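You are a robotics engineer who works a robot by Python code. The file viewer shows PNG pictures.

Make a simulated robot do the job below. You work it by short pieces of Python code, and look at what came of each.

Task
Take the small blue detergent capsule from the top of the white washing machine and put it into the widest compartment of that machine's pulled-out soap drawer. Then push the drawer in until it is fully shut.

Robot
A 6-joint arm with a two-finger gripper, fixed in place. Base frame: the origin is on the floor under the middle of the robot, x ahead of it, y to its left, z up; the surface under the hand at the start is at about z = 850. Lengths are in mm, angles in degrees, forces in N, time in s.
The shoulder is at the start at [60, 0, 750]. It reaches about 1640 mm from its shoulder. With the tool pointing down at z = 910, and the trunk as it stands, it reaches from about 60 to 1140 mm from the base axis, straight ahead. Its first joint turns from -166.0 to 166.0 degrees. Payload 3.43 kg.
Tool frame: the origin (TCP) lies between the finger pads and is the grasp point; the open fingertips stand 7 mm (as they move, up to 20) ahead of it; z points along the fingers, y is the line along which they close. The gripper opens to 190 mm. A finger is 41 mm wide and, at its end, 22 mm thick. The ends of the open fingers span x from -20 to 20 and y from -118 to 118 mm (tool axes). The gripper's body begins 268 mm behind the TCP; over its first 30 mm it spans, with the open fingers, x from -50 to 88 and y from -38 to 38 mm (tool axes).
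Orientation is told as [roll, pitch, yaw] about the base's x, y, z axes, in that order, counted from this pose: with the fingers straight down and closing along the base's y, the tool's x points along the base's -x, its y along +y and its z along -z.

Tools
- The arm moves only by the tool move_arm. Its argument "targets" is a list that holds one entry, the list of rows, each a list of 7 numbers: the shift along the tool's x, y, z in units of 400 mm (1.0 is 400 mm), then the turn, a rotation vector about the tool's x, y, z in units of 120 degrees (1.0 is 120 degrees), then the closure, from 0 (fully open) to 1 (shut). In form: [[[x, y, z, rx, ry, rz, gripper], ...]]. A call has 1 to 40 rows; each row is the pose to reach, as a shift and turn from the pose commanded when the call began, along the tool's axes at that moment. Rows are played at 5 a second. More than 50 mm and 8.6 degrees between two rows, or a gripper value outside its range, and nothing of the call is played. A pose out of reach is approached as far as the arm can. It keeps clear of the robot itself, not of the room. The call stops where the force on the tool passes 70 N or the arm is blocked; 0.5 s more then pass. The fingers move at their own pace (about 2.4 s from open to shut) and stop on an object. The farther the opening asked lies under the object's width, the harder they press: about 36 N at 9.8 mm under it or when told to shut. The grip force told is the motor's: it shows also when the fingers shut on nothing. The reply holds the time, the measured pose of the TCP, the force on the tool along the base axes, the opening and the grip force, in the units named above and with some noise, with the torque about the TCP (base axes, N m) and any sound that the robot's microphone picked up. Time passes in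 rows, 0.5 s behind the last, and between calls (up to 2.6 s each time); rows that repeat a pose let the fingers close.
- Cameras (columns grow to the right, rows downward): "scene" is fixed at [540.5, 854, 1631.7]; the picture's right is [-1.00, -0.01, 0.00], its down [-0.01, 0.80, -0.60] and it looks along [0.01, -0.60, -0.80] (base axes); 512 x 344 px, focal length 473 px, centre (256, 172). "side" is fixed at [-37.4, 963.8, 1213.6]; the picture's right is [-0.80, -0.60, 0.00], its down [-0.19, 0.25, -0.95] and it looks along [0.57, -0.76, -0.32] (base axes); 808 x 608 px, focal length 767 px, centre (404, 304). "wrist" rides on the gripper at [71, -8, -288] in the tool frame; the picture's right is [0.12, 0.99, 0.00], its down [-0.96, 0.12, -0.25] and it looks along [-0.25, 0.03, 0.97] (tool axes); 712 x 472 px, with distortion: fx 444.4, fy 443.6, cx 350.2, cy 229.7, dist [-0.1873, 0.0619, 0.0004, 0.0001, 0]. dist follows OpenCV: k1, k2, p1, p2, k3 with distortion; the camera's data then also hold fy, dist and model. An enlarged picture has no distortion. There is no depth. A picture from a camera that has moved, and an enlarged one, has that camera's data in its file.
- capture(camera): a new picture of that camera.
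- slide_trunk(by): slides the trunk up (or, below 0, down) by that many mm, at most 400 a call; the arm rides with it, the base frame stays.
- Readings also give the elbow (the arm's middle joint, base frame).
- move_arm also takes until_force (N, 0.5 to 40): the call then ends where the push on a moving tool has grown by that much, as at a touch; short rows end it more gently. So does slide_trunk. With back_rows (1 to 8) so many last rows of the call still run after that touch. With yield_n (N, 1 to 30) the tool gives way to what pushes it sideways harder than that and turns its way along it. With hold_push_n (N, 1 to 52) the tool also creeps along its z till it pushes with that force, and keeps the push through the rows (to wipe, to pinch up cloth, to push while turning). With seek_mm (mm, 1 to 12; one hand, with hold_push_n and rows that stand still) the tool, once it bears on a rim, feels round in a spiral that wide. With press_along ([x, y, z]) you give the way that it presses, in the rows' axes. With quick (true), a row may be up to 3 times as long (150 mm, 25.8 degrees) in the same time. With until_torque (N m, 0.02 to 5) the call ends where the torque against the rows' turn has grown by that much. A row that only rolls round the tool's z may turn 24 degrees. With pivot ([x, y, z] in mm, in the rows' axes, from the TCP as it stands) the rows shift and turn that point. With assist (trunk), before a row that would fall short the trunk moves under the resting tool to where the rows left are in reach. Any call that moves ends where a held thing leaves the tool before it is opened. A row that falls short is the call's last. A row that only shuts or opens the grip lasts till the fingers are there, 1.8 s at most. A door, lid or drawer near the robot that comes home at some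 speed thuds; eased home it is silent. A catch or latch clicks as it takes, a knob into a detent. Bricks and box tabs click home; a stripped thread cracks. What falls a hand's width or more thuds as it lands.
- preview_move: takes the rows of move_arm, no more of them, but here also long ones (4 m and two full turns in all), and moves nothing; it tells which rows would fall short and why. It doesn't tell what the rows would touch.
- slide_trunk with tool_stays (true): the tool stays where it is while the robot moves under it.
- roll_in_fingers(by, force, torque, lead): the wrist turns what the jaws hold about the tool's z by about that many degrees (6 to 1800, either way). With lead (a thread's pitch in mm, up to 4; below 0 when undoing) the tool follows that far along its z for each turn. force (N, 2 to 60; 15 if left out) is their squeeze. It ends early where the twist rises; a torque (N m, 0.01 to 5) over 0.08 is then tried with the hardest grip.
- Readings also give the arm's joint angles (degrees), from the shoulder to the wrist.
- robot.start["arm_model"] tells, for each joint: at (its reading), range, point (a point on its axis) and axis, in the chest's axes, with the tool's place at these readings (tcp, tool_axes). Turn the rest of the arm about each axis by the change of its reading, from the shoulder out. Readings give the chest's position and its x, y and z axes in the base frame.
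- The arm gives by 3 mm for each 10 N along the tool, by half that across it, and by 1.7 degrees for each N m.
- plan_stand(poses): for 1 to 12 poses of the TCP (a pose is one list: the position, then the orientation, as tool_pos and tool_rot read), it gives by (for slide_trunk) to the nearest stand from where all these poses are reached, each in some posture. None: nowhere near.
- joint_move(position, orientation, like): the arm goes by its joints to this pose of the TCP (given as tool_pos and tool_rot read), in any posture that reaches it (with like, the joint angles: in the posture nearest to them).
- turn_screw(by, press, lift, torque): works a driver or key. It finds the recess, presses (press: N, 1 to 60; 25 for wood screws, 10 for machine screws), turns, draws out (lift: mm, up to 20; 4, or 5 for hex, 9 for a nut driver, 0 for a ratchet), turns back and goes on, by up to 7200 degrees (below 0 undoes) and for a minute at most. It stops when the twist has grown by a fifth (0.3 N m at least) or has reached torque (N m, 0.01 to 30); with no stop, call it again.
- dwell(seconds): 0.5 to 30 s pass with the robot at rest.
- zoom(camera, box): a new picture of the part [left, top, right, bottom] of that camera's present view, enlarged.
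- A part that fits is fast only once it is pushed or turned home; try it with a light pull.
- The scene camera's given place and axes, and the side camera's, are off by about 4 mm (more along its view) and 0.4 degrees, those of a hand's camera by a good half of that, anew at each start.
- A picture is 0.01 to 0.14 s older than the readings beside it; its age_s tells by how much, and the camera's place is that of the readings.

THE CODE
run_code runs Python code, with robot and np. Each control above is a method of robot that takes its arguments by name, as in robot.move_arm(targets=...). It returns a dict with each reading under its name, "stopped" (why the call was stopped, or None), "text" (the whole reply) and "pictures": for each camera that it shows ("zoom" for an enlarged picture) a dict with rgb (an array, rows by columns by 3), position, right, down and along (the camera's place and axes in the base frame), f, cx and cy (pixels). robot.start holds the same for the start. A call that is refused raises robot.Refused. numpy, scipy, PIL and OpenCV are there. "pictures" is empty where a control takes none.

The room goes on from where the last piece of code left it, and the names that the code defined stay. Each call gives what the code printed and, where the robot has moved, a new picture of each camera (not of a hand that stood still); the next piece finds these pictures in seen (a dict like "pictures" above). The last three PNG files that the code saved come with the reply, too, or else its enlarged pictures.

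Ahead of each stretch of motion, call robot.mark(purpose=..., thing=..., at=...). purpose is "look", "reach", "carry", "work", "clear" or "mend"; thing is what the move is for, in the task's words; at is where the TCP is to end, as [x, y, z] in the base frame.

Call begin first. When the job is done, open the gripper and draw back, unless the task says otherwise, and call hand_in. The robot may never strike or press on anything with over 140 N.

Request:
begin()

```text
The code runs in /workdir/runs/start0.
t: 0.0
tool_pos: [671.4, 524.5, 1063.6]
tool_rot: [0.0, -0.1, 0.1]
contact_force: [0.1, -0.1, 1.2]
ft_torque: [-0.02, -0.01, 0.03]
finger_gap: 190.3
finger_force: 0.2
joint angles: [-40.6, 20.9, 0.0, 65.0, 0.0, 94.1, 40.6]
elbow: [284.6, 195.9, 1394.4]
trunk travel left (down, up): [-125.0, 115.0]
chest position: [1.2, -0.1, 749.6]
chest axes: [[1.0, 0.0002, -0.0001], [-0.0002, 1.0, -0.0003], [0.0001, 0.0003, 1.0]]
at 0 s; pictures: scene, wrist, side
```

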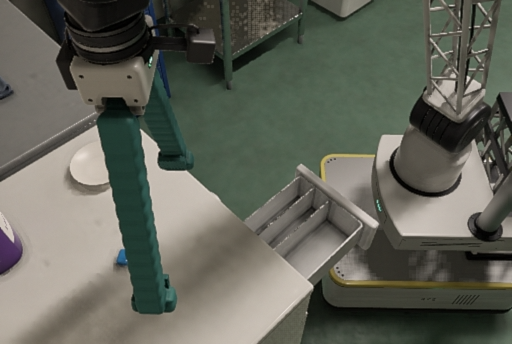

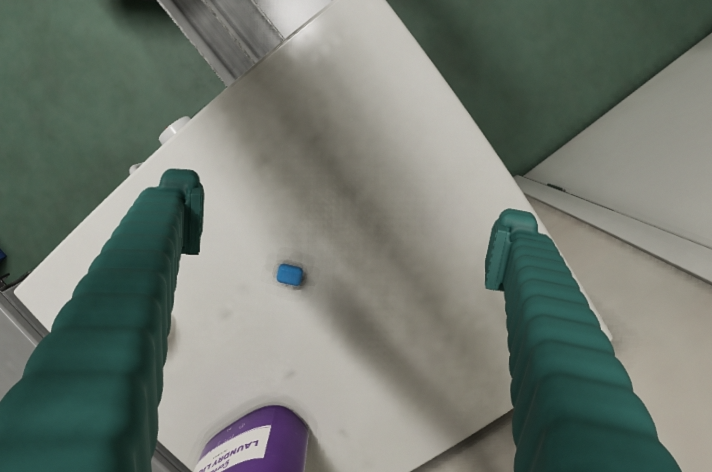

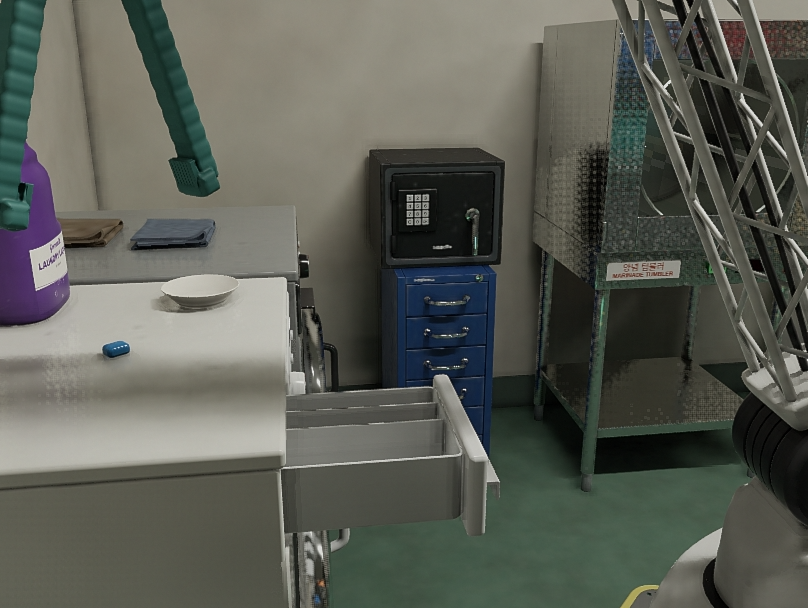

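```python
from PIL import Image
import json
S=robot.start
print(S.keys())
for k,p in S['pictures'].items():
    print(k,{a:b for a,b in p.items() if a!='rgb'})
print(S['arm_model'])
Z={}
Z['sc_dr']=robot.zoom(camera='scene',box=[230,150,400,300])['pictures']['zoom']
Z['si_dr']=robot.zoom(camera='side',box=[260,350,520,550])['pictures']['zoom']
Z['wr_cap']=robot.zoom(camera='wrist',box=[240,235,340,315])['pictures']['zoom']
for k,p in Z.items():
    print(k,p['rgb'].shape,{a:b for a,b in p.items() if a!='rgb'})
    Image.fromarray(p['rgb']).save(k+'.png')
```

```text
dict_keys(['stopped', 'text', 't', 'tool_pos', 'tool_rot', 'contact_force', 'ft_torque', 'finger_gap', 'finger_force', 'joint angles', 'elbow', 'trunk travel left (down, up)', 'chest position', 'chest axes', 'pictures', 'arm_model'])
scene {'position': array([ 540.5,  854. , 1631.7]), 'right': array([-0.9999, -0.0149,  0.    ]), 'down': array([-0.0119,  0.7977, -0.6029]), 'along': array([ 0.009 , -0.6028, -0.7978]), 'f': 472.6, 'cx': 256.0, 'cy': 172.0, 'age_s': 0.054}
wrist {'position': array([ 599.9,  516.1, 1351.4]), 'right': array([-1.187e-01,  9.929e-01,  1.000e-04]), 'down': array([0.9622, 0.1151, 0.2464]), 'along': array([ 0.2447,  0.0294, -0.9691]), 'f': 444.4, 'cx': 350.2, 'cy': 229.7, 'fy': 443.6, 'dist': array([-1.873e-01,  6.190e-02,  4.000e-04,  1.000e-04,  0.000e+00]), 'model': 'radial', 'age_s': 0.024}
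side {'position': array([ -37.4,  963.8, 1213.6]), 'right': array([-0.7989, -0.6015,  0.    ]), 'down': array([-0.1896,  0.2518, -0.949 ]), 'along': array([ 0.5709, -0.7582, -0.3151]), 'f': 767.4, 'cx': 404.0, 'cy': 304.0, 'age_s': 0.1}
{'at': [-40.57, 20.89, 0.0, 65.0, 0.0, 94.11, 40.56], 'range': [[-164.0, 164.0], [-84.0, 118.0], [0.0, 0.0], [2.0, 147.0], [-164.0, 164.0], [-115.0, 115.0], [-172.0, 172.0]], 'point': [[60.0, -0.1, -214.3], [59.9, -0.2, 0.1], [117.4, 49.0, 198.4], [285.3, 192.7, 644.3], [407.0, 296.8, 703.5], [671.0, 522.8, 728.5], [671.0, 522.8, 658.5]], 'axis': [[0.0001, 0.0003, -1.0], [-0.6504, 0.7596, 0.0001], [0.0, 0.0, 0.0], [-0.6504, 0.7596, 0.0001], [0.7577, 0.6487, 0.0718], [-0.6504, 0.7596, 0.0001], [0.0001, 0.0002, -1.0]], 'slides': [False, False, False, False, False, False, False], 'tcp': [671.0, 522.9, 313.5], 'tool_axes': [[-1.0, -0.0002, -0.0001], [-0.0002, 1.0, 0.0002], [0.0001, 0.0002, -1.0]]}
sc_dr (344, 512, 3) {'position': array([ 540.5,  854. , 1631.7]), 'right': array([-0.9999, -0.0149,  0.    ]), 'down': array([-0.0119,  0.7977, -0.6029]), 'along': array([ 0.009 , -0.6028, -0.7978]), 'f': 1083.8, 'cx': 120.7, 'cy': 50.5, 'age_s': 0.054}
si_dr (608, 808, 3) {'position': array([ -37.4,  963.8, 1213.6]), 'right': array([-0.7989, -0.6015,  0.    ]), 'down': array([-0.1896,  0.2518, -0.949 ]), 'along': array([ 0.5709, -0.7582, -0.3151]), 'f': 2332.8, 'cx': 446.6, 'cy': -139.8, 'age_s': 0.1}
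wr_cap (475, 712, 3) {'position': array([ 599.9,  516.1, 1351.4]), 'right': array([-1.187e-01,  9.929e-01,  1.000e-04]), 'down': array([0.9622, 0.1151, 0.2464]), 'along': array([ 0.2447,  0.0294, -0.9691]), 'f': 2580.8, 'cx': 711.5, 'cy': -30.8, 'age_s': 0.024}
at 0 s; pictures: sc_dr.png, si_dr.png, wr_cap.png
```

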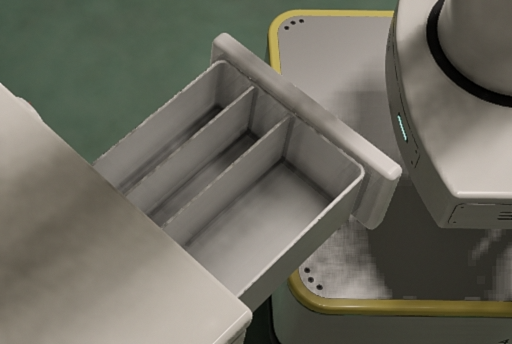

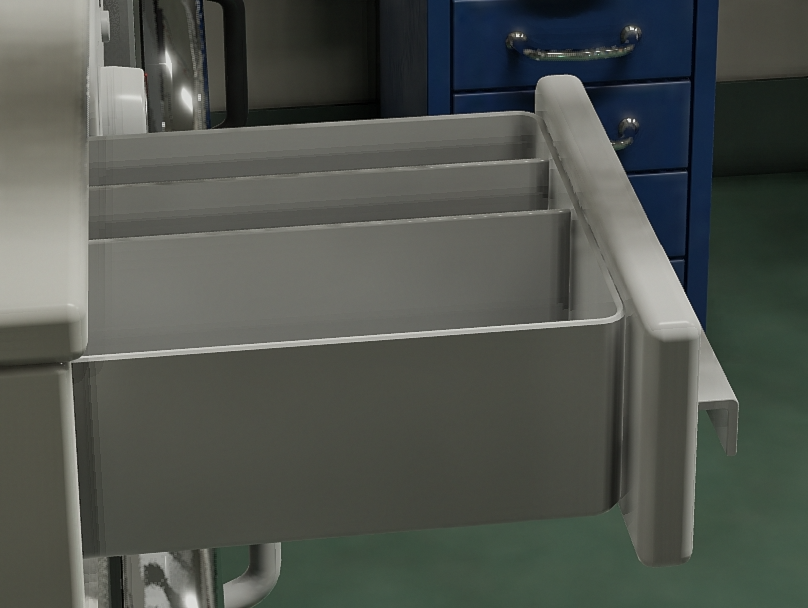

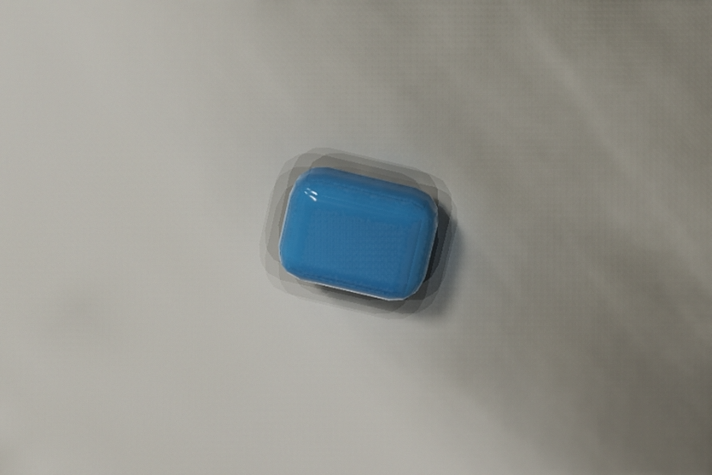

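```python
Z['si_cap']=robot.zoom(camera='side',box=[60,305,180,395])['pictures']['zoom']
Z['wr_dr']=robot.zoom(camera='wrist',box=[140,0,400,170])['pictures']['zoom']
Z['sc_cap']=robot.zoom(camera='scene',box=[80,225,170,290])['pictures']['zoom']
for k in ['si_cap','wr_dr','sc_cap']:
    p=Z[k]
    print(k,p['rgb'].shape,{a:b for a,b in p.items() if a!='rgb'})
    Image.fromarray(p['rgb']).save(k+'.png')
```

```text
si_cap (608, 808, 3) {'position': array([ -37.4,  963.8, 1213.6]), 'right': array([-0.7989, -0.6015,  0.    ]), 'down': array([-0.1896,  0.2518, -0.949 ]), 'along': array([ 0.5709, -0.7582, -0.3151]), 'f': 5166.9, 'cx': 2316.3, 'cy': -5.7, 'age_s': 0.1}
wr_dr (475, 712, 3) {'position': array([ 599.9,  516.1, 1351.4]), 'right': array([-1.187e-01,  9.929e-01,  1.000e-04]), 'down': array([0.9622, 0.1151, 0.2464]), 'along': array([ 0.2447,  0.0294, -0.9691]), 'f': 1093.8, 'cx': 575.5, 'cy': 622.6, 'age_s': 0.024}
sc_cap (344, 512, 3) {'position': array([ 540.5,  854. , 1631.7]), 'right': array([-0.9999, -0.0149,  0.    ]), 'down': array([-0.0119,  0.7977, -0.6029]), 'along': array([ 0.009 , -0.6028, -0.7978]), 'f': 2501.0, 'cx': 949.3, 'cy': -280.5, 'age_s': 0.054}
at 0 s; pictures: si_cap.png, wr_dr.png, sc_cap.png
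```

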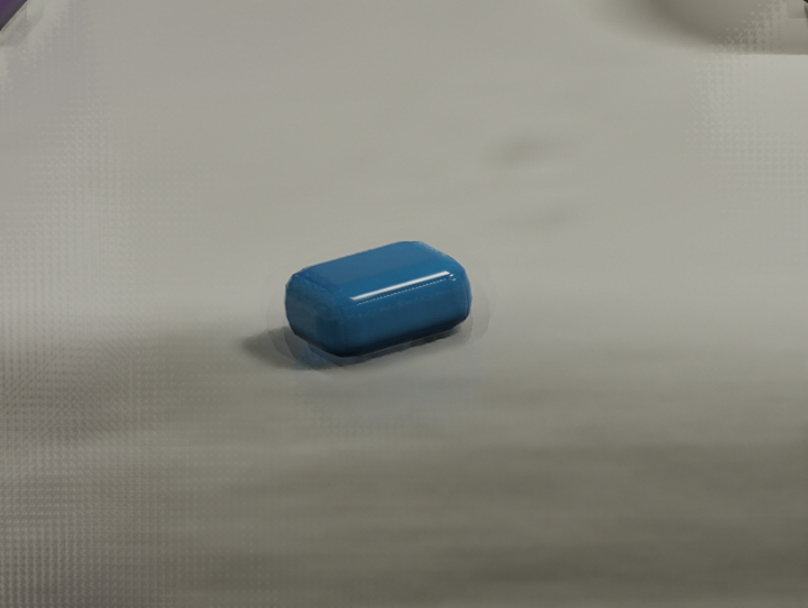

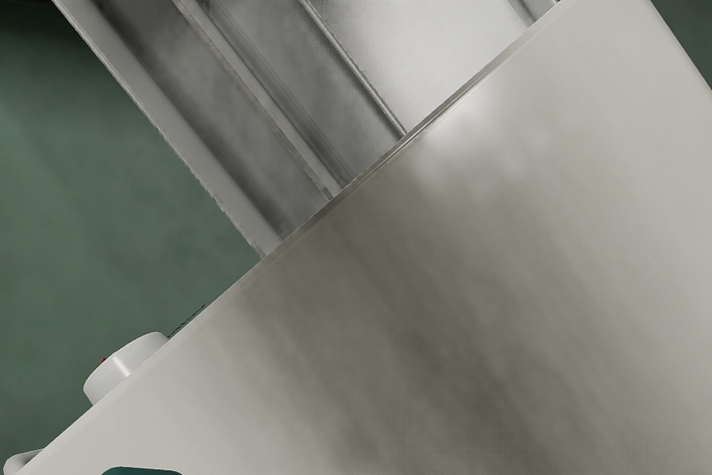

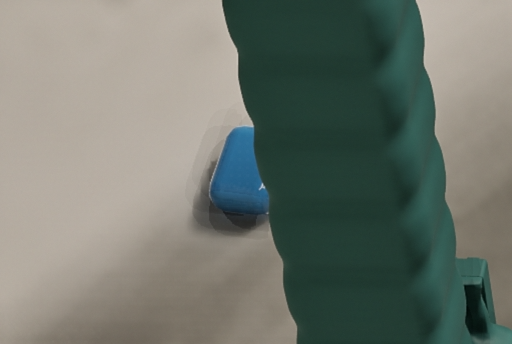

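```python
def ray(p,u,v):
    d=p['along']+p['right']*(u-p['cx'])/p['f']+p['down']*(v-p['cy'])/p.get('fy',p['f'])
    return np.array(p['position'],float),d/np.linalg.norm(d)
def onz(p,u,v,z):
    o,d=ray(p,u,v); return o+d*(z-o[2])/d[2]
def tri(*rs):
    A=np.zeros((3,3));b=np.zeros(3)
    for o,d in rs:
        M=np.eye(3)-np.outer(d,d);A+=M;b+=M@o
    x=np.linalg.solve(A,b)
    return x.round(1),[round(float(np.linalg.norm(np.cross(x-o,d))),1) for o,d in rs]
def proj(p,X):
    r=np.array(X,float)-p['position'];z=r@p['along']
    return np.array([p['cx']+p['f']*(r@p['right'])/z,p['cy']+p['f']*(r@p['down'])/z])
print('cap',tri(ray(Z['wr_cap'],359,234),ray(Z['si_cap'],378,299)))
print('cap3',tri(ray(Z['wr_cap'],359,234),ray(Z['si_cap'],378,299),ray(Z['sc_cap'],255,171)))
for z in (850,858,866):
    print(z,[onz(Z['wr_cap'],u,v,z).round(1) for u,v in [(359,234),(285,220),(432,250),(372,177),(346,291)]])
sc,si=Z['sc_dr'],Z['si_dr']
print('div1 front',tri(ray(sc,291,116),ray(si,570,210)))
print('div2 front',tri(ray(sc,253,87),ray(si,547,160)))
print('near corner',tri(ray(sc,362,172),ray(si,617,317)))
print('far corner',tri(ray(sc,221,62),ray(si,531,114)))
print('panel near top',tri(ray(sc,394,173),ray(si,677,328)))
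print('panel far top',tri(ray(sc,222,37),ray(si,559,78)))
print('panel near bot',tri(ray(sc,371,225),ray(si,665,561)))
print('washer corner',tri(ray(sc,250,314),ray(si,80,312)))
```

```text
cap (array([788.2, 466.6, 857.2]), [0.1, 0.1])
cap3 (array([785.4, 467. , 858.6]), [2.1, 1.1, 2.5])
850 [array([791. , 465.9, 850. ]), array([789.7, 450.6, 850. ]), array([792.7, 481.2, 850. ]), array([778.3, 467.5, 850. ]), array([803.7, 464.3, 850. ])]
858 [array([787.9, 466.7, 858. ]), array([786.7, 451.6, 858. ]), array([789.6, 481.7, 858. ]), array([775.5, 468.3, 858. ]), array([800.5, 465.2, 858. ])]
866 [array([784.9, 467.5, 866. ]), array([783.7, 452.7, 866. ]), array([786.5, 482.3, 866. ]), array([772.6, 469.1, 866. ]), array([797.2, 466. , 866. ])]
div1 front (array([395.7, 311.3, 817.6]), [0.8, 0.8])
div2 front (array([428. , 279.3, 816.5]), [1.0, 1.0])
near corner (array([338.5, 368.2, 817.6]), [0.3, 0.3])
far corner (array([456. , 251.3, 817.8]), [0.2, 0.2])
panel near top (array([312.5, 372.4, 824. ]), [0.1, 0.1])
panel far top (array([455.5, 230.4, 827.2]), [1.5, 1.5])
panel near bot (array([314.9, 372.8, 732.3]), [1.1, 1.1])
washer corner (array([446.5, 513. , 847.7]), [0.1, 0.1])
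at 0 s; pictures: none, as the robot has not moved
```

```python
zr=817.5
def line(p,pts,z):
    P=np.array([onz(p,u,v,z) for u,v in pts]);d=P[-1]-P[0]
    print(P.round(1).tolist(),'ang',np.degrees(np.arctan2(d[1],d[0])).round(1));return P
print('side');
line(si,[(590,322),(78,358)],zr);line(si,[(565,210),(90,240)],zr);line(si,[(543,160),(90,186)],zr);line(si,[(515,113),(90,138)],zr)
print('scene')
line(sc,[(360,180),(238,296)],zr);line(sc,[(289,117),(161,227)],zr);line(sc,[(252,88),(124,196)],zr);line(sc,[(215,64),(96,163)],zr)
print('wrist');w=Z['wr_dr']
line(w,[(300,0),(406,135)],zr);line(w,[(174,0),(331,198)],zr);line(w,[(54,0),(261,257)],zr)
print('front edge')
line(w,[(560,2),(20,465)],848)
line(sc,[(250,312),(3,86)],848)
a=np.radians(45);U=np.array([np.cos(a),np.sin(a),0]);V=np.array([-np.sin(a),np.cos(a),0])
def uv(P):P=np.array(P,float);return np.array([P@U,P@V,P[2]]).round(1)
for n,P in dict(div1=[395.7,311.3,817.6],div2=[428,279.3,816.5],near=[338.5,368.2,817.6],far=[456,251.3,817.8],pn=[312.5,372.4,824],pf=[455.5,230.4,827],pb=[314.9,372.8,732],wc=[446.5,513,847.7],cap=[787,467,858]).items(): print(n,uv(P))
Z['si_h']=robot.zoom(camera='side',box=[410,360,560,550])['pictures']['zoom']
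Z['sc_h']=robot.zoom(camera='scene',box=[280,155,400,260])['pictures']['zoom']
Z['si_m']=robot.zoom(camera='side',box=[220,250,400,608])['pictures']['zoom']
for k in ['si_h','sc_h','si_m']:
    Image.fromarray(Z[k]['rgb']).save(k+'.png')
```

```text
side
[[344.0, 376.8, 817.5], [465.1, 497.4, 817.5]] ang 44.9
[[397.3, 313.5, 817.5], [521.1, 436.4, 817.5]] ang 44.8
[[428.0, 283.5, 817.5], [552.4, 405.4, 817.5]] ang 44.4
[[462.0, 254.4, 817.5], [582.9, 375.1, 817.5]] ang 45.0
scene
[[340.9, 375.9, 817.5], [451.7, 484.8, 817.5]] ang 44.5
[[397.1, 311.6, 817.5], [513.1, 423.8, 817.5]] ang 44.0
[[428.6, 280.1, 817.5], [544.5, 394.7, 817.5]] ang 44.6
[[461.5, 253.3, 817.5], [569.4, 362.2, 817.5]] ang 45.3
wrist
[[468.5, 378.4, 817.5], [517.8, 429.1, 817.5]] ang 45.8
[[475.1, 323.3, 817.5], [548.6, 397.1, 817.5]] ang 45.1
[[481.3, 270.9, 817.5], [578.2, 366.5, 817.5]] ang 44.6
front edge
[[463.9, 493.4, 848.0], [683.3, 269.9, 848.0]] ang -45.5
[[446.5, 511.6, 848.0], [652.8, 302.8, 848.0]] ang -45.3
div1 [499.9 -59.7 817.6]
div2 [ 500.1 -105.1  816.5]
near [499.7  21.  817.6]
far [ 500.1 -144.7  817.8]
pn [484.3  42.4 824. ]
pf [ 485.  -159.2  827. ]
pb [486.3  40.9 732. ]
wc [678.5  47.  847.7]
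cap [ 886.7 -226.3  858. ]
at 0 s; pictures: si_h.png, sc_h.png, si_m.png
```

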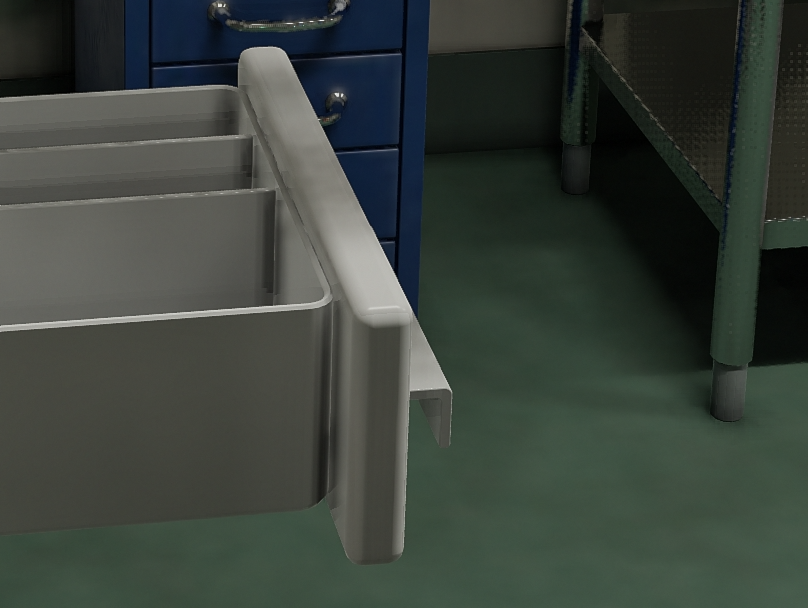

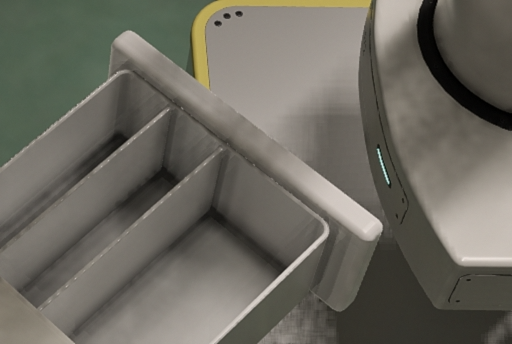

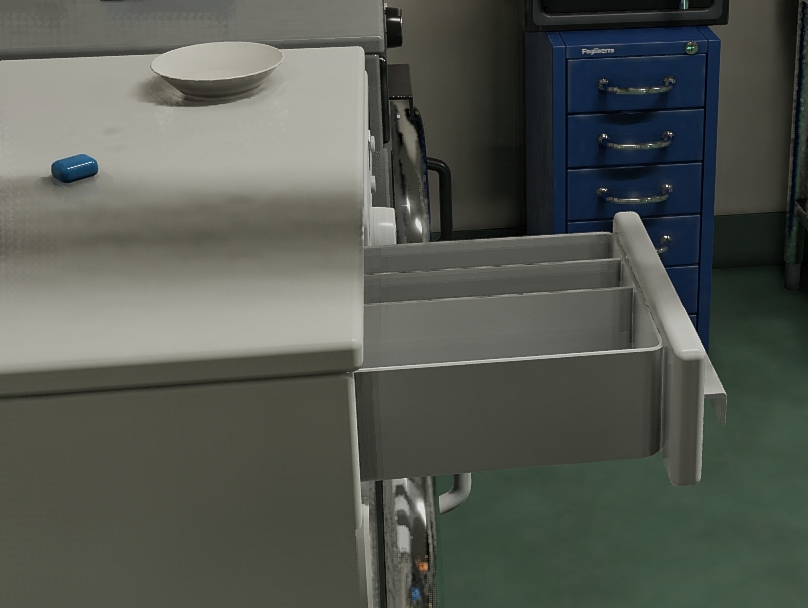

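```python
import cv2
from scipy.spatial.transform import Rotation as Rot, Slerp
def bluemask(p):
    im=p['rgb'].astype(int)
    m=((im[...,2]-im[...,0])>35)&(im[...,2]>im[...,1])
    m=cv2.morphologyEx(m.astype(np.uint8),cv2.MORPH_OPEN,np.ones((3,3),np.uint8))
    cs,_=cv2.findContours(m,cv2.RETR_EXTERNAL,cv2.CHAIN_APPROX_NONE)
    return max(cs,key=cv2.contourArea)[:,0,:]
def capfit(p,z=858):
    c=bluemask(p);P=np.array([onz(p,u,v,z)[:2] for u,v in c],np.float32)
    return cv2.minAreaRect(P)
print(capfit(Z['wr_cap']))
RD=np.diag([-1.,1,-1])
def Rof(rpy): return Rot.from_euler('xyz',rpy,degrees=True).as_matrix()@RD
def W(u,v,z): return U*u+V*v+np.array([0,0,z])
cmd=dict(p=np.array(S['tool_pos'],float),R=Rof(S['tool_rot']),g=0.0)
def rows_of(poses):
    out=[]
    for p,R,g in poses:
        s=cmd['R'].T@(np.array(p)-cmd['p'])/400
        r=Rot.from_matrix(cmd['R'].T@R).as_rotvec(degrees=True)/120
        out.append([*map(float,s),*map(float,r),float(g)])
    return out
def show(r):
    print({k:r[k] for k in ['stopped','t','tool_pos','tool_rot','contact_force','ft_torque','finger_gap','finger_force','joint angles'] if k in r})
    print(r['text'][-400:] if r.get('stopped') or 'sound' in r['text'] or 'heard' in r['text'] else '')
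def play(poses,**kw):
    r=robot.move_arm(targets=[rows_of(poses)],**kw)
    if r['stopped']: cmd.update(p=np.array(r['tool_pos'],float),R=Rof(r['tool_rot']),g=poses[-1][2])
    else: cmd.update(p=np.array(poses[-1][0],float),R=poses[-1][1],g=poses[-1][2])
    print(r['text']);return r
def bez(ctrl,n,rpy,g,rot_span=(0,1)):
    ctrl=[cmd['p']]+[np.array(c,float) for c in ctrl]
    ts=np.linspace(0,1,400);P=[]
    for t in ts:
        c=list(ctrl)
        while len(c)>1:c=[(1-t)*a+t*b for a,b in zip(c[:-1],c[1:])]
        P.append(c[0])
    P=np.array(P);L=np.r_[0,np.cumsum(np.linalg.norm(np.diff(P,axis=0),axis=1))]
    sl=Slerp([0,1],Rot.from_matrix([cmd['R'],Rof(rpy)]));out=[]
    for i in range(1,n+1):
        t=i/n;s=0.5-0.5*np.cos(np.pi*t)
        p=np.array([np.interp(s*L[-1],L,P[:,k]) for k in range(3)])
        q=np.clip((s-rot_span[0])/(rot_span[1]-rot_span[0]),0,1)
        out.append((p,sl(q).as_matrix(),g(s) if callable(g) else g))
    return out
# handle
h=Z['si_h']
for v in (20,0,-10,-20):
    res=[]
    for px in [(452,390),(450,446),(412,392)]:
        o,d=ray(h,*px);t=(v-o@V)/(d@V);res.append(uv(o+t*d).tolist())
    print(v,res)
for px in [(409,330),(403,555),(338,300),(320,505)]:
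    o,d=ray(h,*px);t=((42 if px[0]>400 else 23)-o@V)/(d@V);print(px,uv(o+t*d))
print('floor corner',tri(ray(Z['sc_h'],213,211),ray(Z['sc_h'],213,211)) if 0 else '')
o,d=ray(Z['sc_h'],213,212);t=(501-o@U)/(d@U);print('floor',uv(o+t*d))
poses=[(np.array([787,467,920]),Rof([0,0,-5.5]),.68),(np.array([787,467,872]),Rof([0,0,-5.5]),.68),(W(590,-18,900),Rof([0,0,-45]),.8),(W(590,-18,770),Rof([0,0,-45]),.8),(W(590,-18,880),Rof([0,0,-45]),.8),(W(410,-60,880),Rof([0,0,-45]),1),(W(410,-60,785),Rof([0,0,-45]),1),(W(630,-60,785),Rof([0,0,-45]),1)]
print(robot.preview_move(targets=[rows_of(poses)])['text'])
```

```text
((787.7196655273438, 466.4134521484375), (29.876781463623047, 24.519481658935547), 82.91773223876953)
20 [[455.9, 20.0, 780.5], [455.7, 20.0, 759.3], [469.4, 20.0, 780.9]]
0 [[450.1, -0.0, 767.9], [449.9, -0.0, 746.1], [464.0, -0.0, 768.4]]
-10 [[447.2, -10.0, 761.7], [447.0, -10.0, 739.5], [461.3, -10.0, 762.1]]
-20 [[444.3, -20.0, 755.4], [444.1, -20.0, 732.9], [458.6, -20.0, 755.8]]
(409, 330) [477.1  42.  817.2]
(403, 555) [476.2  42.  734.2]
(338, 300) [495.8  23.  818.8]
(320, 505) [500.   23.  742.7]
floor corner 
floor [501.  -56.5 748.2]
every row is in reach
at 0 s; pictures: scene, wrist, side
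```

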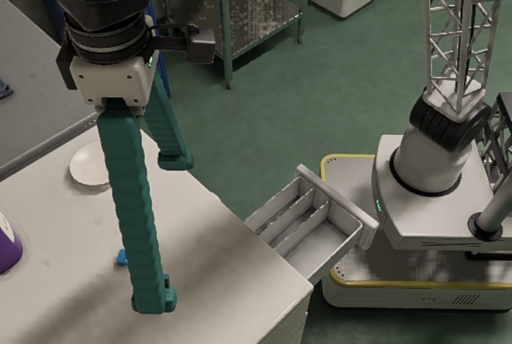

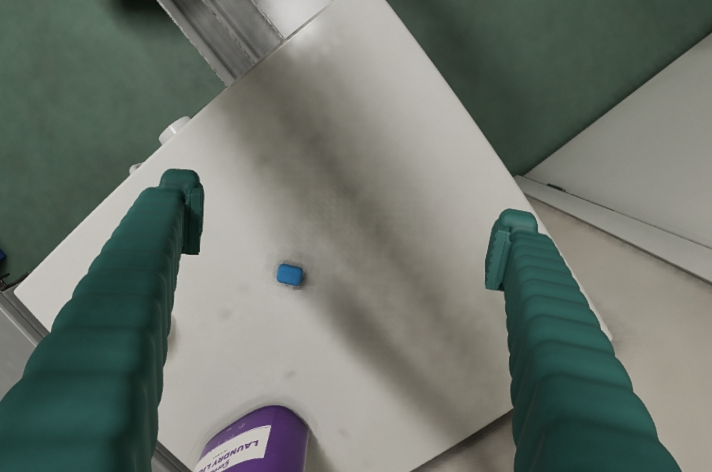

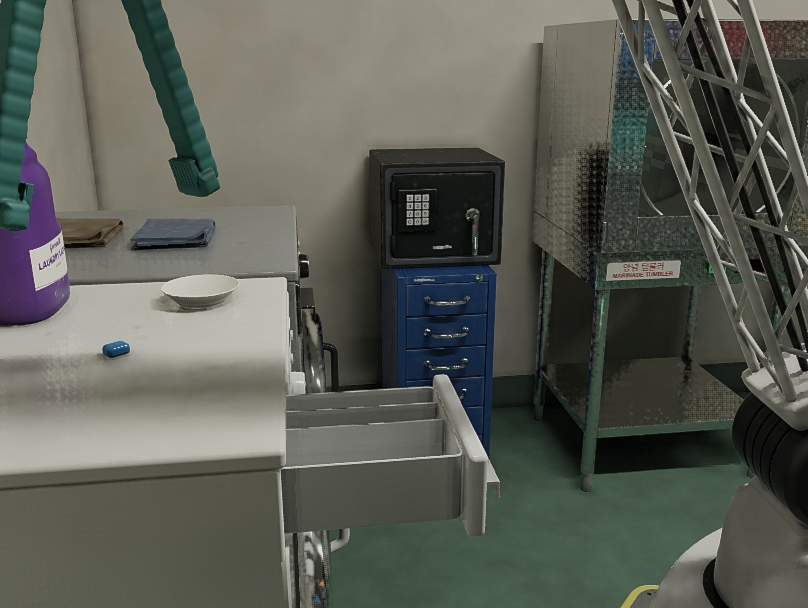

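```python
robot.mark(purpose='reach',thing='blue detergent capsule',at=[787.5,466.5,872])
r=play(bez([[775,473,1010],[787.5,466.5,960],[787.5,466.5,905]],11,[0,0,-7],0.70))
Z['w1']=robot.zoom(camera='wrist',box=[260,170,440,320])['pictures']['zoom']
Z['s1']=robot.zoom(camera='side',box=[40,260,200,390])['pictures']['zoom']
Z['c1']=robot.zoom(camera='scene',box=[60,190,180,290])['pictures']['zoom']
for k in ['w1','s1','c1']: Image.fromarray(Z[k]['rgb']).save(k+'.png')
```

```text
t: 2.8
tool_pos: [786.5, 466.3, 904.1]
tool_rot: [0.0, -0.1, -6.9]
contact_force: [-0.3, 0.1, 0.1]
ft_torque: [-0.02, -0.01, 0.0]
finger_gap: 57.1
finger_force: 0.1
joint angles: [-32.6, 25.7, 0.0, 74.9, 0.0, 79.4, 39.5]
elbow: [352.5, 186.5, 1365.8]
joints allow a turn about the tool's z of: [130.0, -210.0]
trunk travel left (down, up): [-125.0, 115.0]
chest position: [1.3, -0.1, 749.6]
chest axes: [[1.0, 0.0, -0.0001], [0.0, 1.0, -0.0002], [0.0001, 0.0002, 1.0]]
at 3 s; pictures: scene, wrist, side, w1.png, s1.png, c1.png
```

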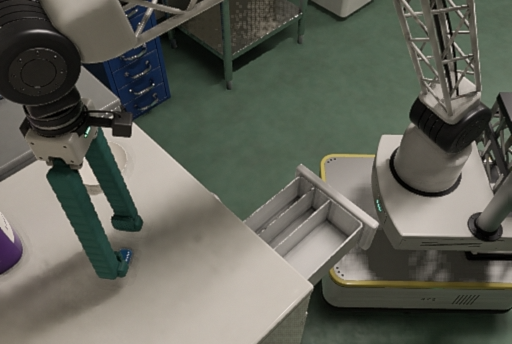

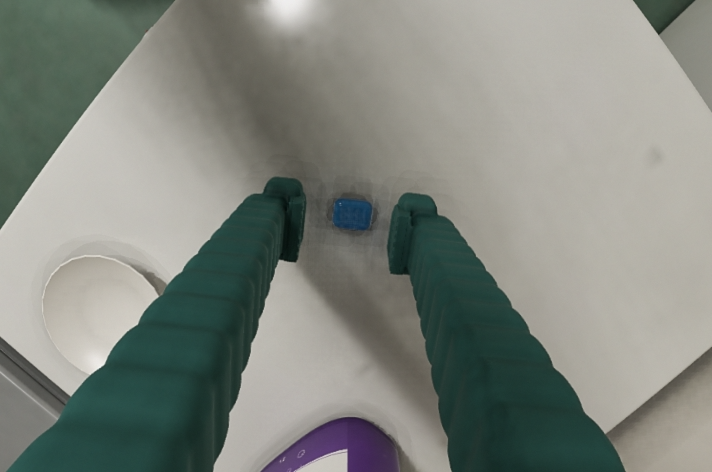

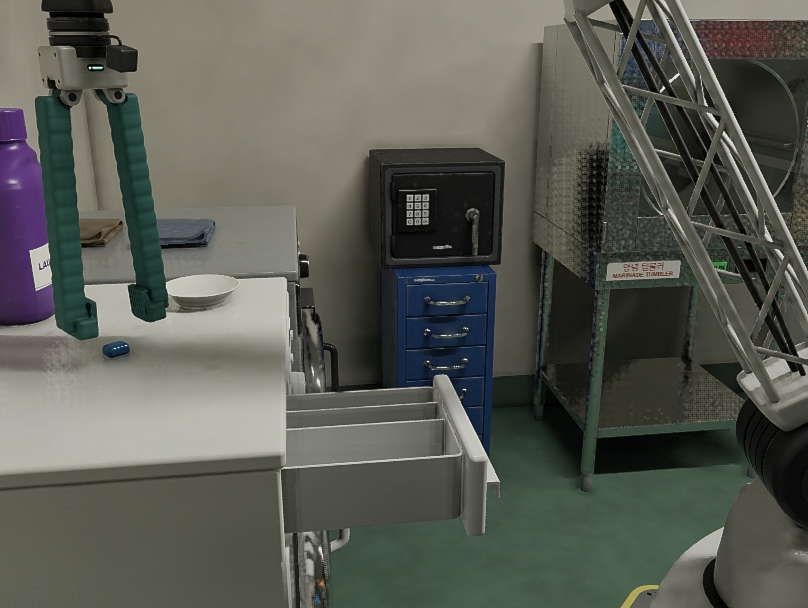

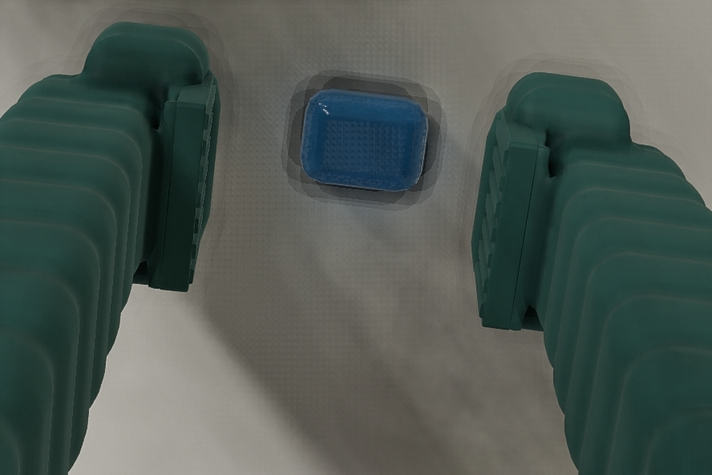

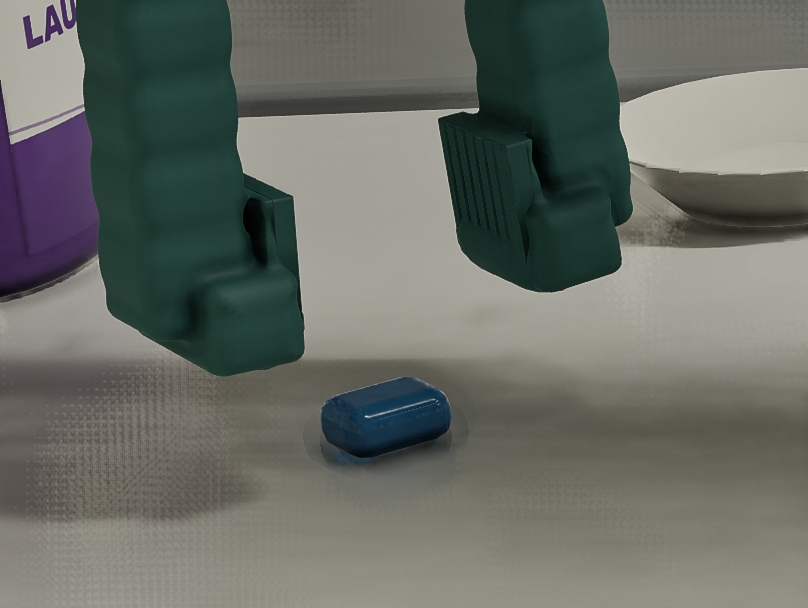

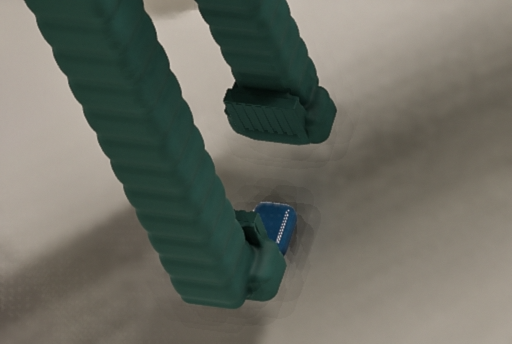

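```python
f=capfit(Z['w1']);print(f)
def cen(p):
    c=bluemask(p);M=cv2.moments(c.reshape(-1,1,2));return M['m10']/M['m00'],M['m01']/M['m00']
print(cen(Z['w1']),cen(Z['s1']))
print(tri(ray(Z['w1'],*cen(Z['w1'])),ray(Z['s1'],*cen(Z['s1']))))
print(tri(ray(Z['w1'],*cen(Z['w1'])),ray(Z['wr_cap'],*cen(Z['wr_cap']))))
p=np.array(r['tool_pos']);R=Rof(r['tool_rot'])
for t in [(0,0,0),(0,0,20),(0,28.5,0),(0,-28.5,0),(20,28.5,19),(20,-28.5,19),(-20,-28.5,19),(20,50,19)]:
    X=p+R@np.array(t);print(t,proj(Z['w1'],X).round(),proj(Z['s1'],X).round())
# pad's upper corners
for a,b in [((181,88),(532,140)),((185,291),(440,117)),((503,125),(293,196))]:
    X,e=tri(ray(Z['w1'],*a),ray(Z['s1'],*b));print((R.T@(X-p)).round(1),e)
```

```text
((788.7410888671875, 467.8625793457031), (29.408287048339844, 23.312976837158203), 83.13179016113281)
(362.61404025527736, 139.90590738013418) (390.3714776632302, 411.8013433302093)
(array([787.7, 466.8, 859. ]), [1.3, 1.3])
(array([788. , 467.1, 858.8]), [0.9, 0.9])
(0, 0, 0) [356. 176.] [369. 252.]
(0, 0, 20) [356. 155.] [378. 324.]
(0, 28.5, 0) [487. 192.] [264. 278.]
(0, -28.5, 0) [224. 160.] [470. 227.]
(20, 28.5, 19) [492.  85.] [309. 367.]
(20, -28.5, 19) [240.  55.] [515. 311.]
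(-20, -28.5, 19) [223. 225.] [442. 277.]
(20, 50, 19) [587.  97.] [226. 389.]
[ 20.2 -37.2 -27. ] [1.2, 1.2]
[-20.9 -32.6 -25.7] [1.0, 1.0]
[ 19.9  26.4 -26.5] [0.2, 0.2]
at 3 s; pictures: none, as the robot has not moved
```

```python
r=play(bez([[789,467.4,890],[789,467.4,870.5]],7,[0,0,-7],0.77),until_force=3)
Z['w2']=robot.zoom(camera='wrist',box=[280,180,420,290])['pictures']['zoom']
Z['s2']=robot.zoom(camera='side',box=[55,300,175,390])['pictures']['zoom']
for k in ['w2','s2']: Image.fromarray(Z[k]['rgb']).save(k+'.png')
```

```text
t: 5.0
tool_pos: [787.6, 466.6, 870.5]
tool_rot: [0.0, -0.1, -6.9]
contact_force: [0.1, 0.3, -0.2]
ft_torque: [-0.05, 0.02, -0.01]
finger_gap: 43.9
finger_force: 0.0
joint angles: [-32.6, 26.3, 0.0, 77.8, 0.0, 76.0, 39.5]
elbow: [359.8, 192.2, 1361.9]
joints allow a turn about the tool's z of: [130.0, -210.0]
trunk travel left (down, up): [-125.0, 115.0]
chest position: [1.3, -0.1, 749.6]
chest axes: [[1.0, 0.0, -0.0001], [0.0, 1.0, -0.0002], [0.0001, 0.0002, 1.0]]
at 5 s; pictures: scene, wrist, side, w2.png, s2.png
```

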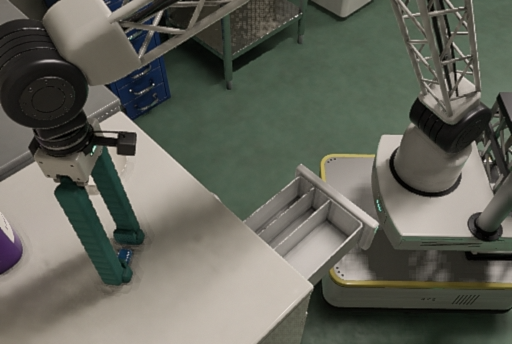

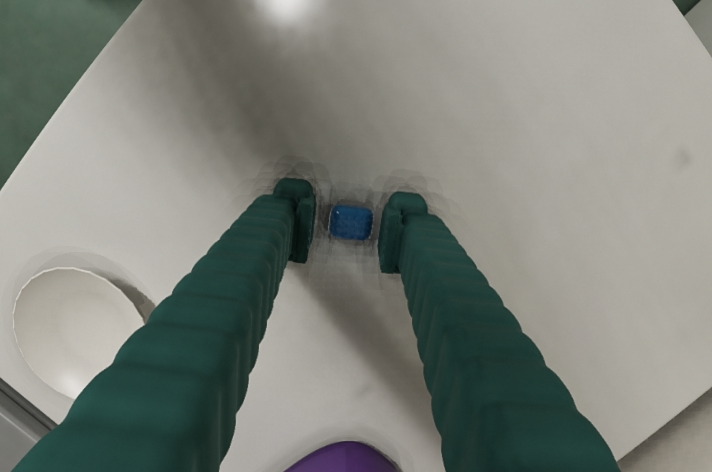

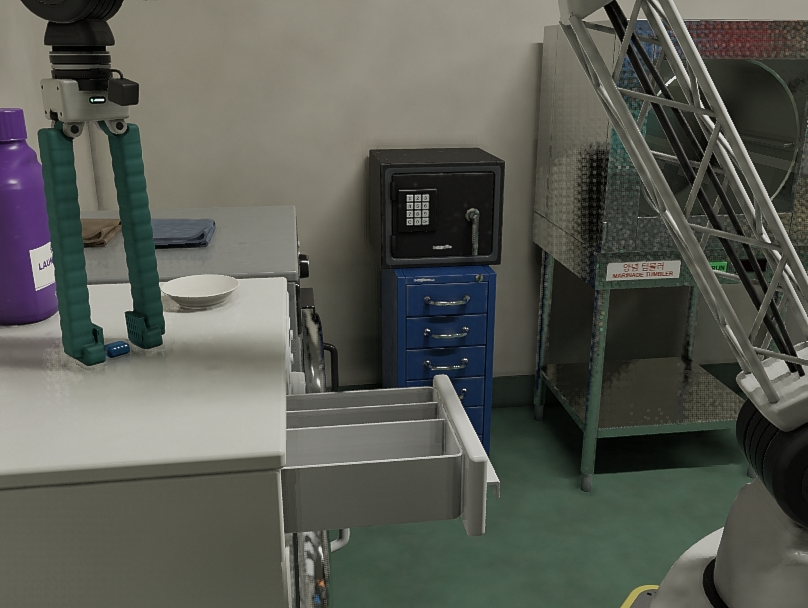

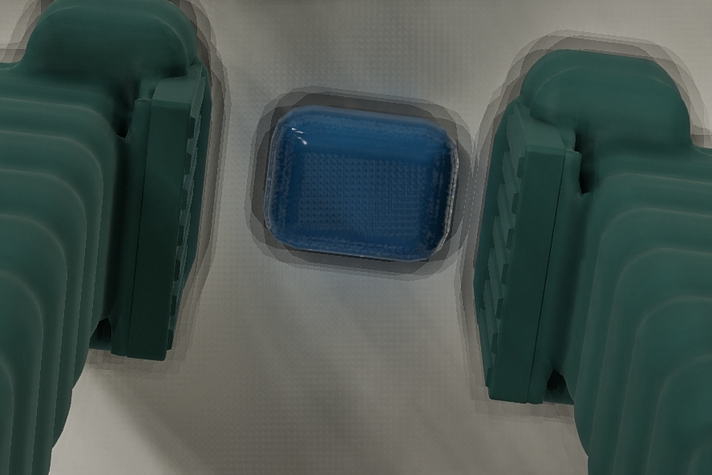

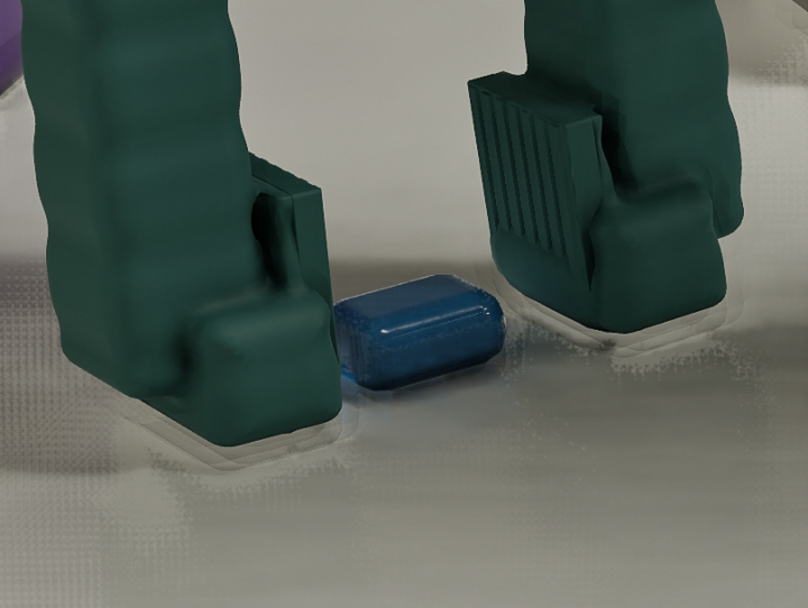

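```python
g=1-25.5/190.3
r=play([(cmd['p'],cmd['R'],g)]*2)
Z['w3']=robot.zoom(camera='wrist',box=[280,180,420,290])['pictures']['zoom']
Z['s3']=robot.zoom(camera='side',box=[55,300,175,390])['pictures']['zoom']
for k in ['w3','s3']: Image.fromarray(Z[k]['rgb']).save(k+'.png')
```

```text
t: 6.1
tool_pos: [788.0, 466.4, 870.3]
tool_rot: [0.0, -0.1, -6.9]
contact_force: [-0.7, 0.7, 1.1]
mean force: [0.06, 0.09, 0.44]
ft_torque: [-0.01, -0.01, 0.0]
finger_gap: 30.2
finger_force: 13.1
joint angles: [-32.6, 26.3, 0.0, 77.7, 0.0, 76.0, 39.5]
elbow: [359.8, 192.2, 1361.9]
joints allow a turn about the tool's z of: [130.0, -210.0]
trunk travel left (down, up): [-125.0, 115.0]
chest position: [1.3, -0.1, 749.6]
chest axes: [[1.0, 0.0, -0.0001], [0.0, 1.0, -0.0002], [0.0001, 0.0002, 1.0]]
at 6 s; pictures: scene, wrist, side, w3.png, s3.png
```

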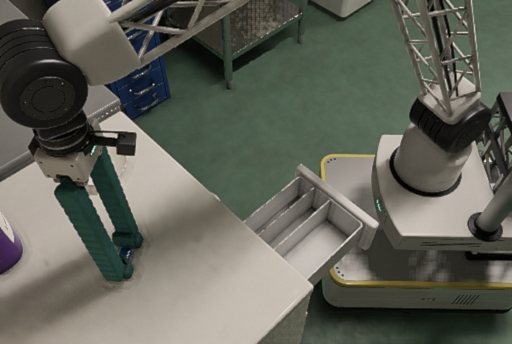

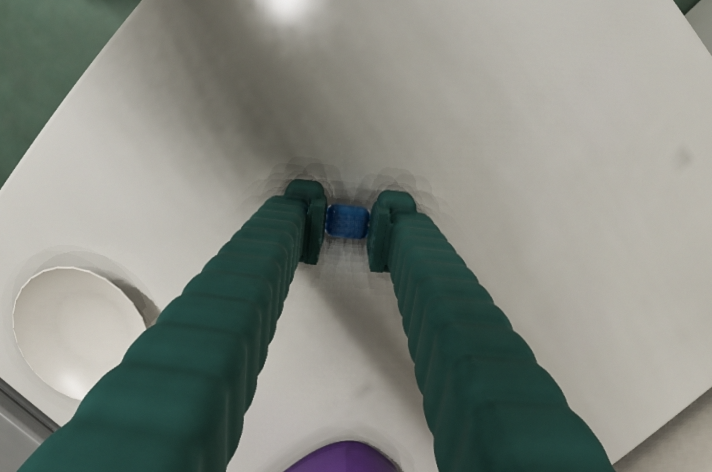

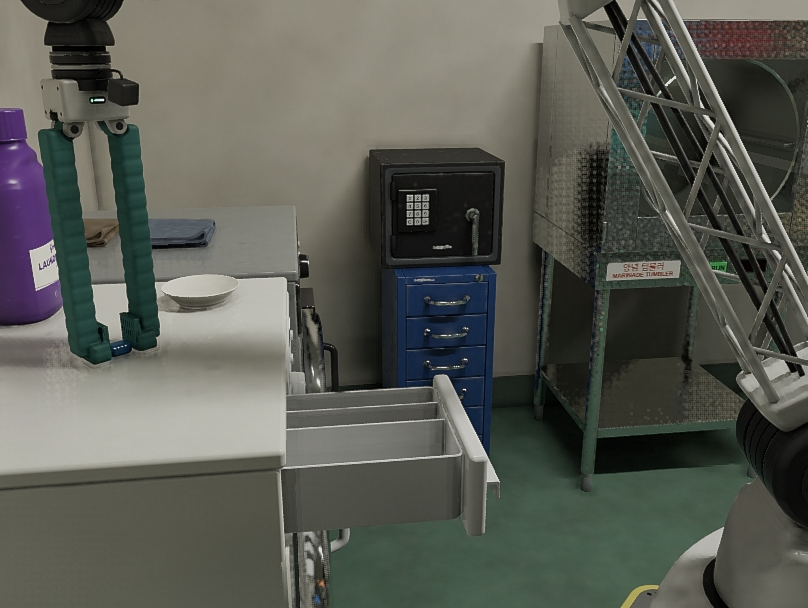

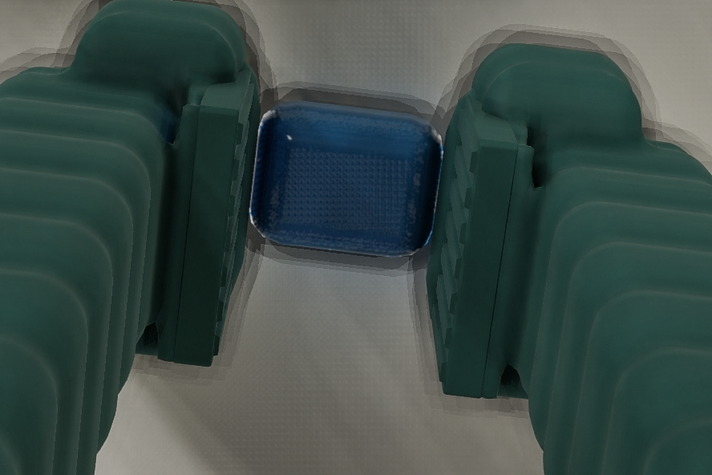

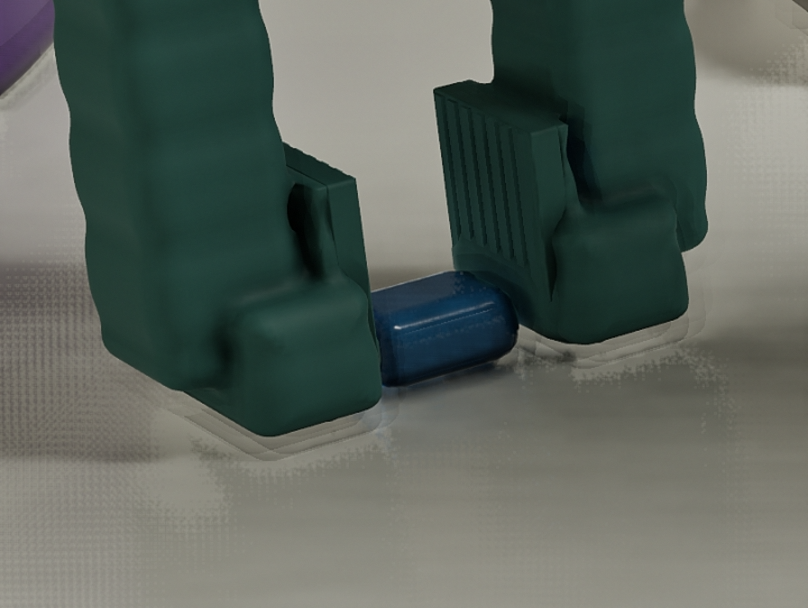

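```python
path=bez([[788,467,985],W(585,-18,985),W(585,-18,950),W(585,-18,862)],20,[0,0,-45],g,rot_span=(0.08,0.85))
for p_,R_,_ in path: print(uv(p_),end=' ')
print()
ok=all(p_[2]>895 or uv(p_)[0]<610 or uv(p_)[0]>860 for p_,_,_ in path)
print(ok)
if ok:
    robot.mark(purpose='carry',thing='blue detergent capsule',at=W(585,-18,768).round(1).tolist())
    r=play(path)
    Z['w4']=robot.zoom(camera='wrist',box=[170,80,530,340])['pictures']['zoom']
    Z['s4']=robot.zoom(camera='side',box=[260,340,520,550])['pictures']['zoom']
    Z['c4']=robot.zoom(camera='scene',box=[230,150,400,300])['pictures']['zoom']
    for k in ['w4','s4','c4']: Image.fromarray(Z[k]['rgb']).save(k+'.png')
```

```text
[ 888.3 -227.3  873.4] [ 887.2 -226.6  881.8] [ 882.7 -223.5  894.6] [ 872.6 -216.6  909.3] [ 856.9 -205.7  923.3] [ 836.3 -191.6  935.5] [ 812.  -174.8  945.5] [ 785.  -156.1  953.3] [ 756.1 -136.2  958.7] [ 726.2 -115.5  961.8] [696.2 -94.8 962.3] [667.  -74.6 960. ] [639.6 -55.7 954.1] [615.5 -39.1 943.6] [597.4 -26.5 927. ] [588.2 -20.2 906.2] [585.5 -18.4 887.4] [585.  -18.  873.4] [585.  -18.  864.9] [585. -18. 862.] 
True
t: 10.4
tool_pos: [425.9, 399.0, 862.1]
tool_rot: [-0.4, 0.1, -45.0]
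contact_force: [-0.2, -0.2, -0.8]
ft_torque: [-0.01, -0.01, 0.0]
finger_gap: 30.2
finger_force: 13.5
joint angles: [-47.3, 1.2, 0.0, 114.5, 0.2, 64.7, 92.3]
elbow: [102.7, 46.0, 1455.7]
joints allow a turn about the tool's z of: [80.0, -260.0]
trunk travel left (down, up): [-125.0, 115.0]
chest position: [1.2, -0.1, 749.6]
chest axes: [[1.0, 0.0, 0.0], [0.0, 1.0, -0.0002], [0.0, 0.0002, 1.0]]
at 10 s; pictures: scene, wrist, side, w4.png, s4.png, c4.png
```

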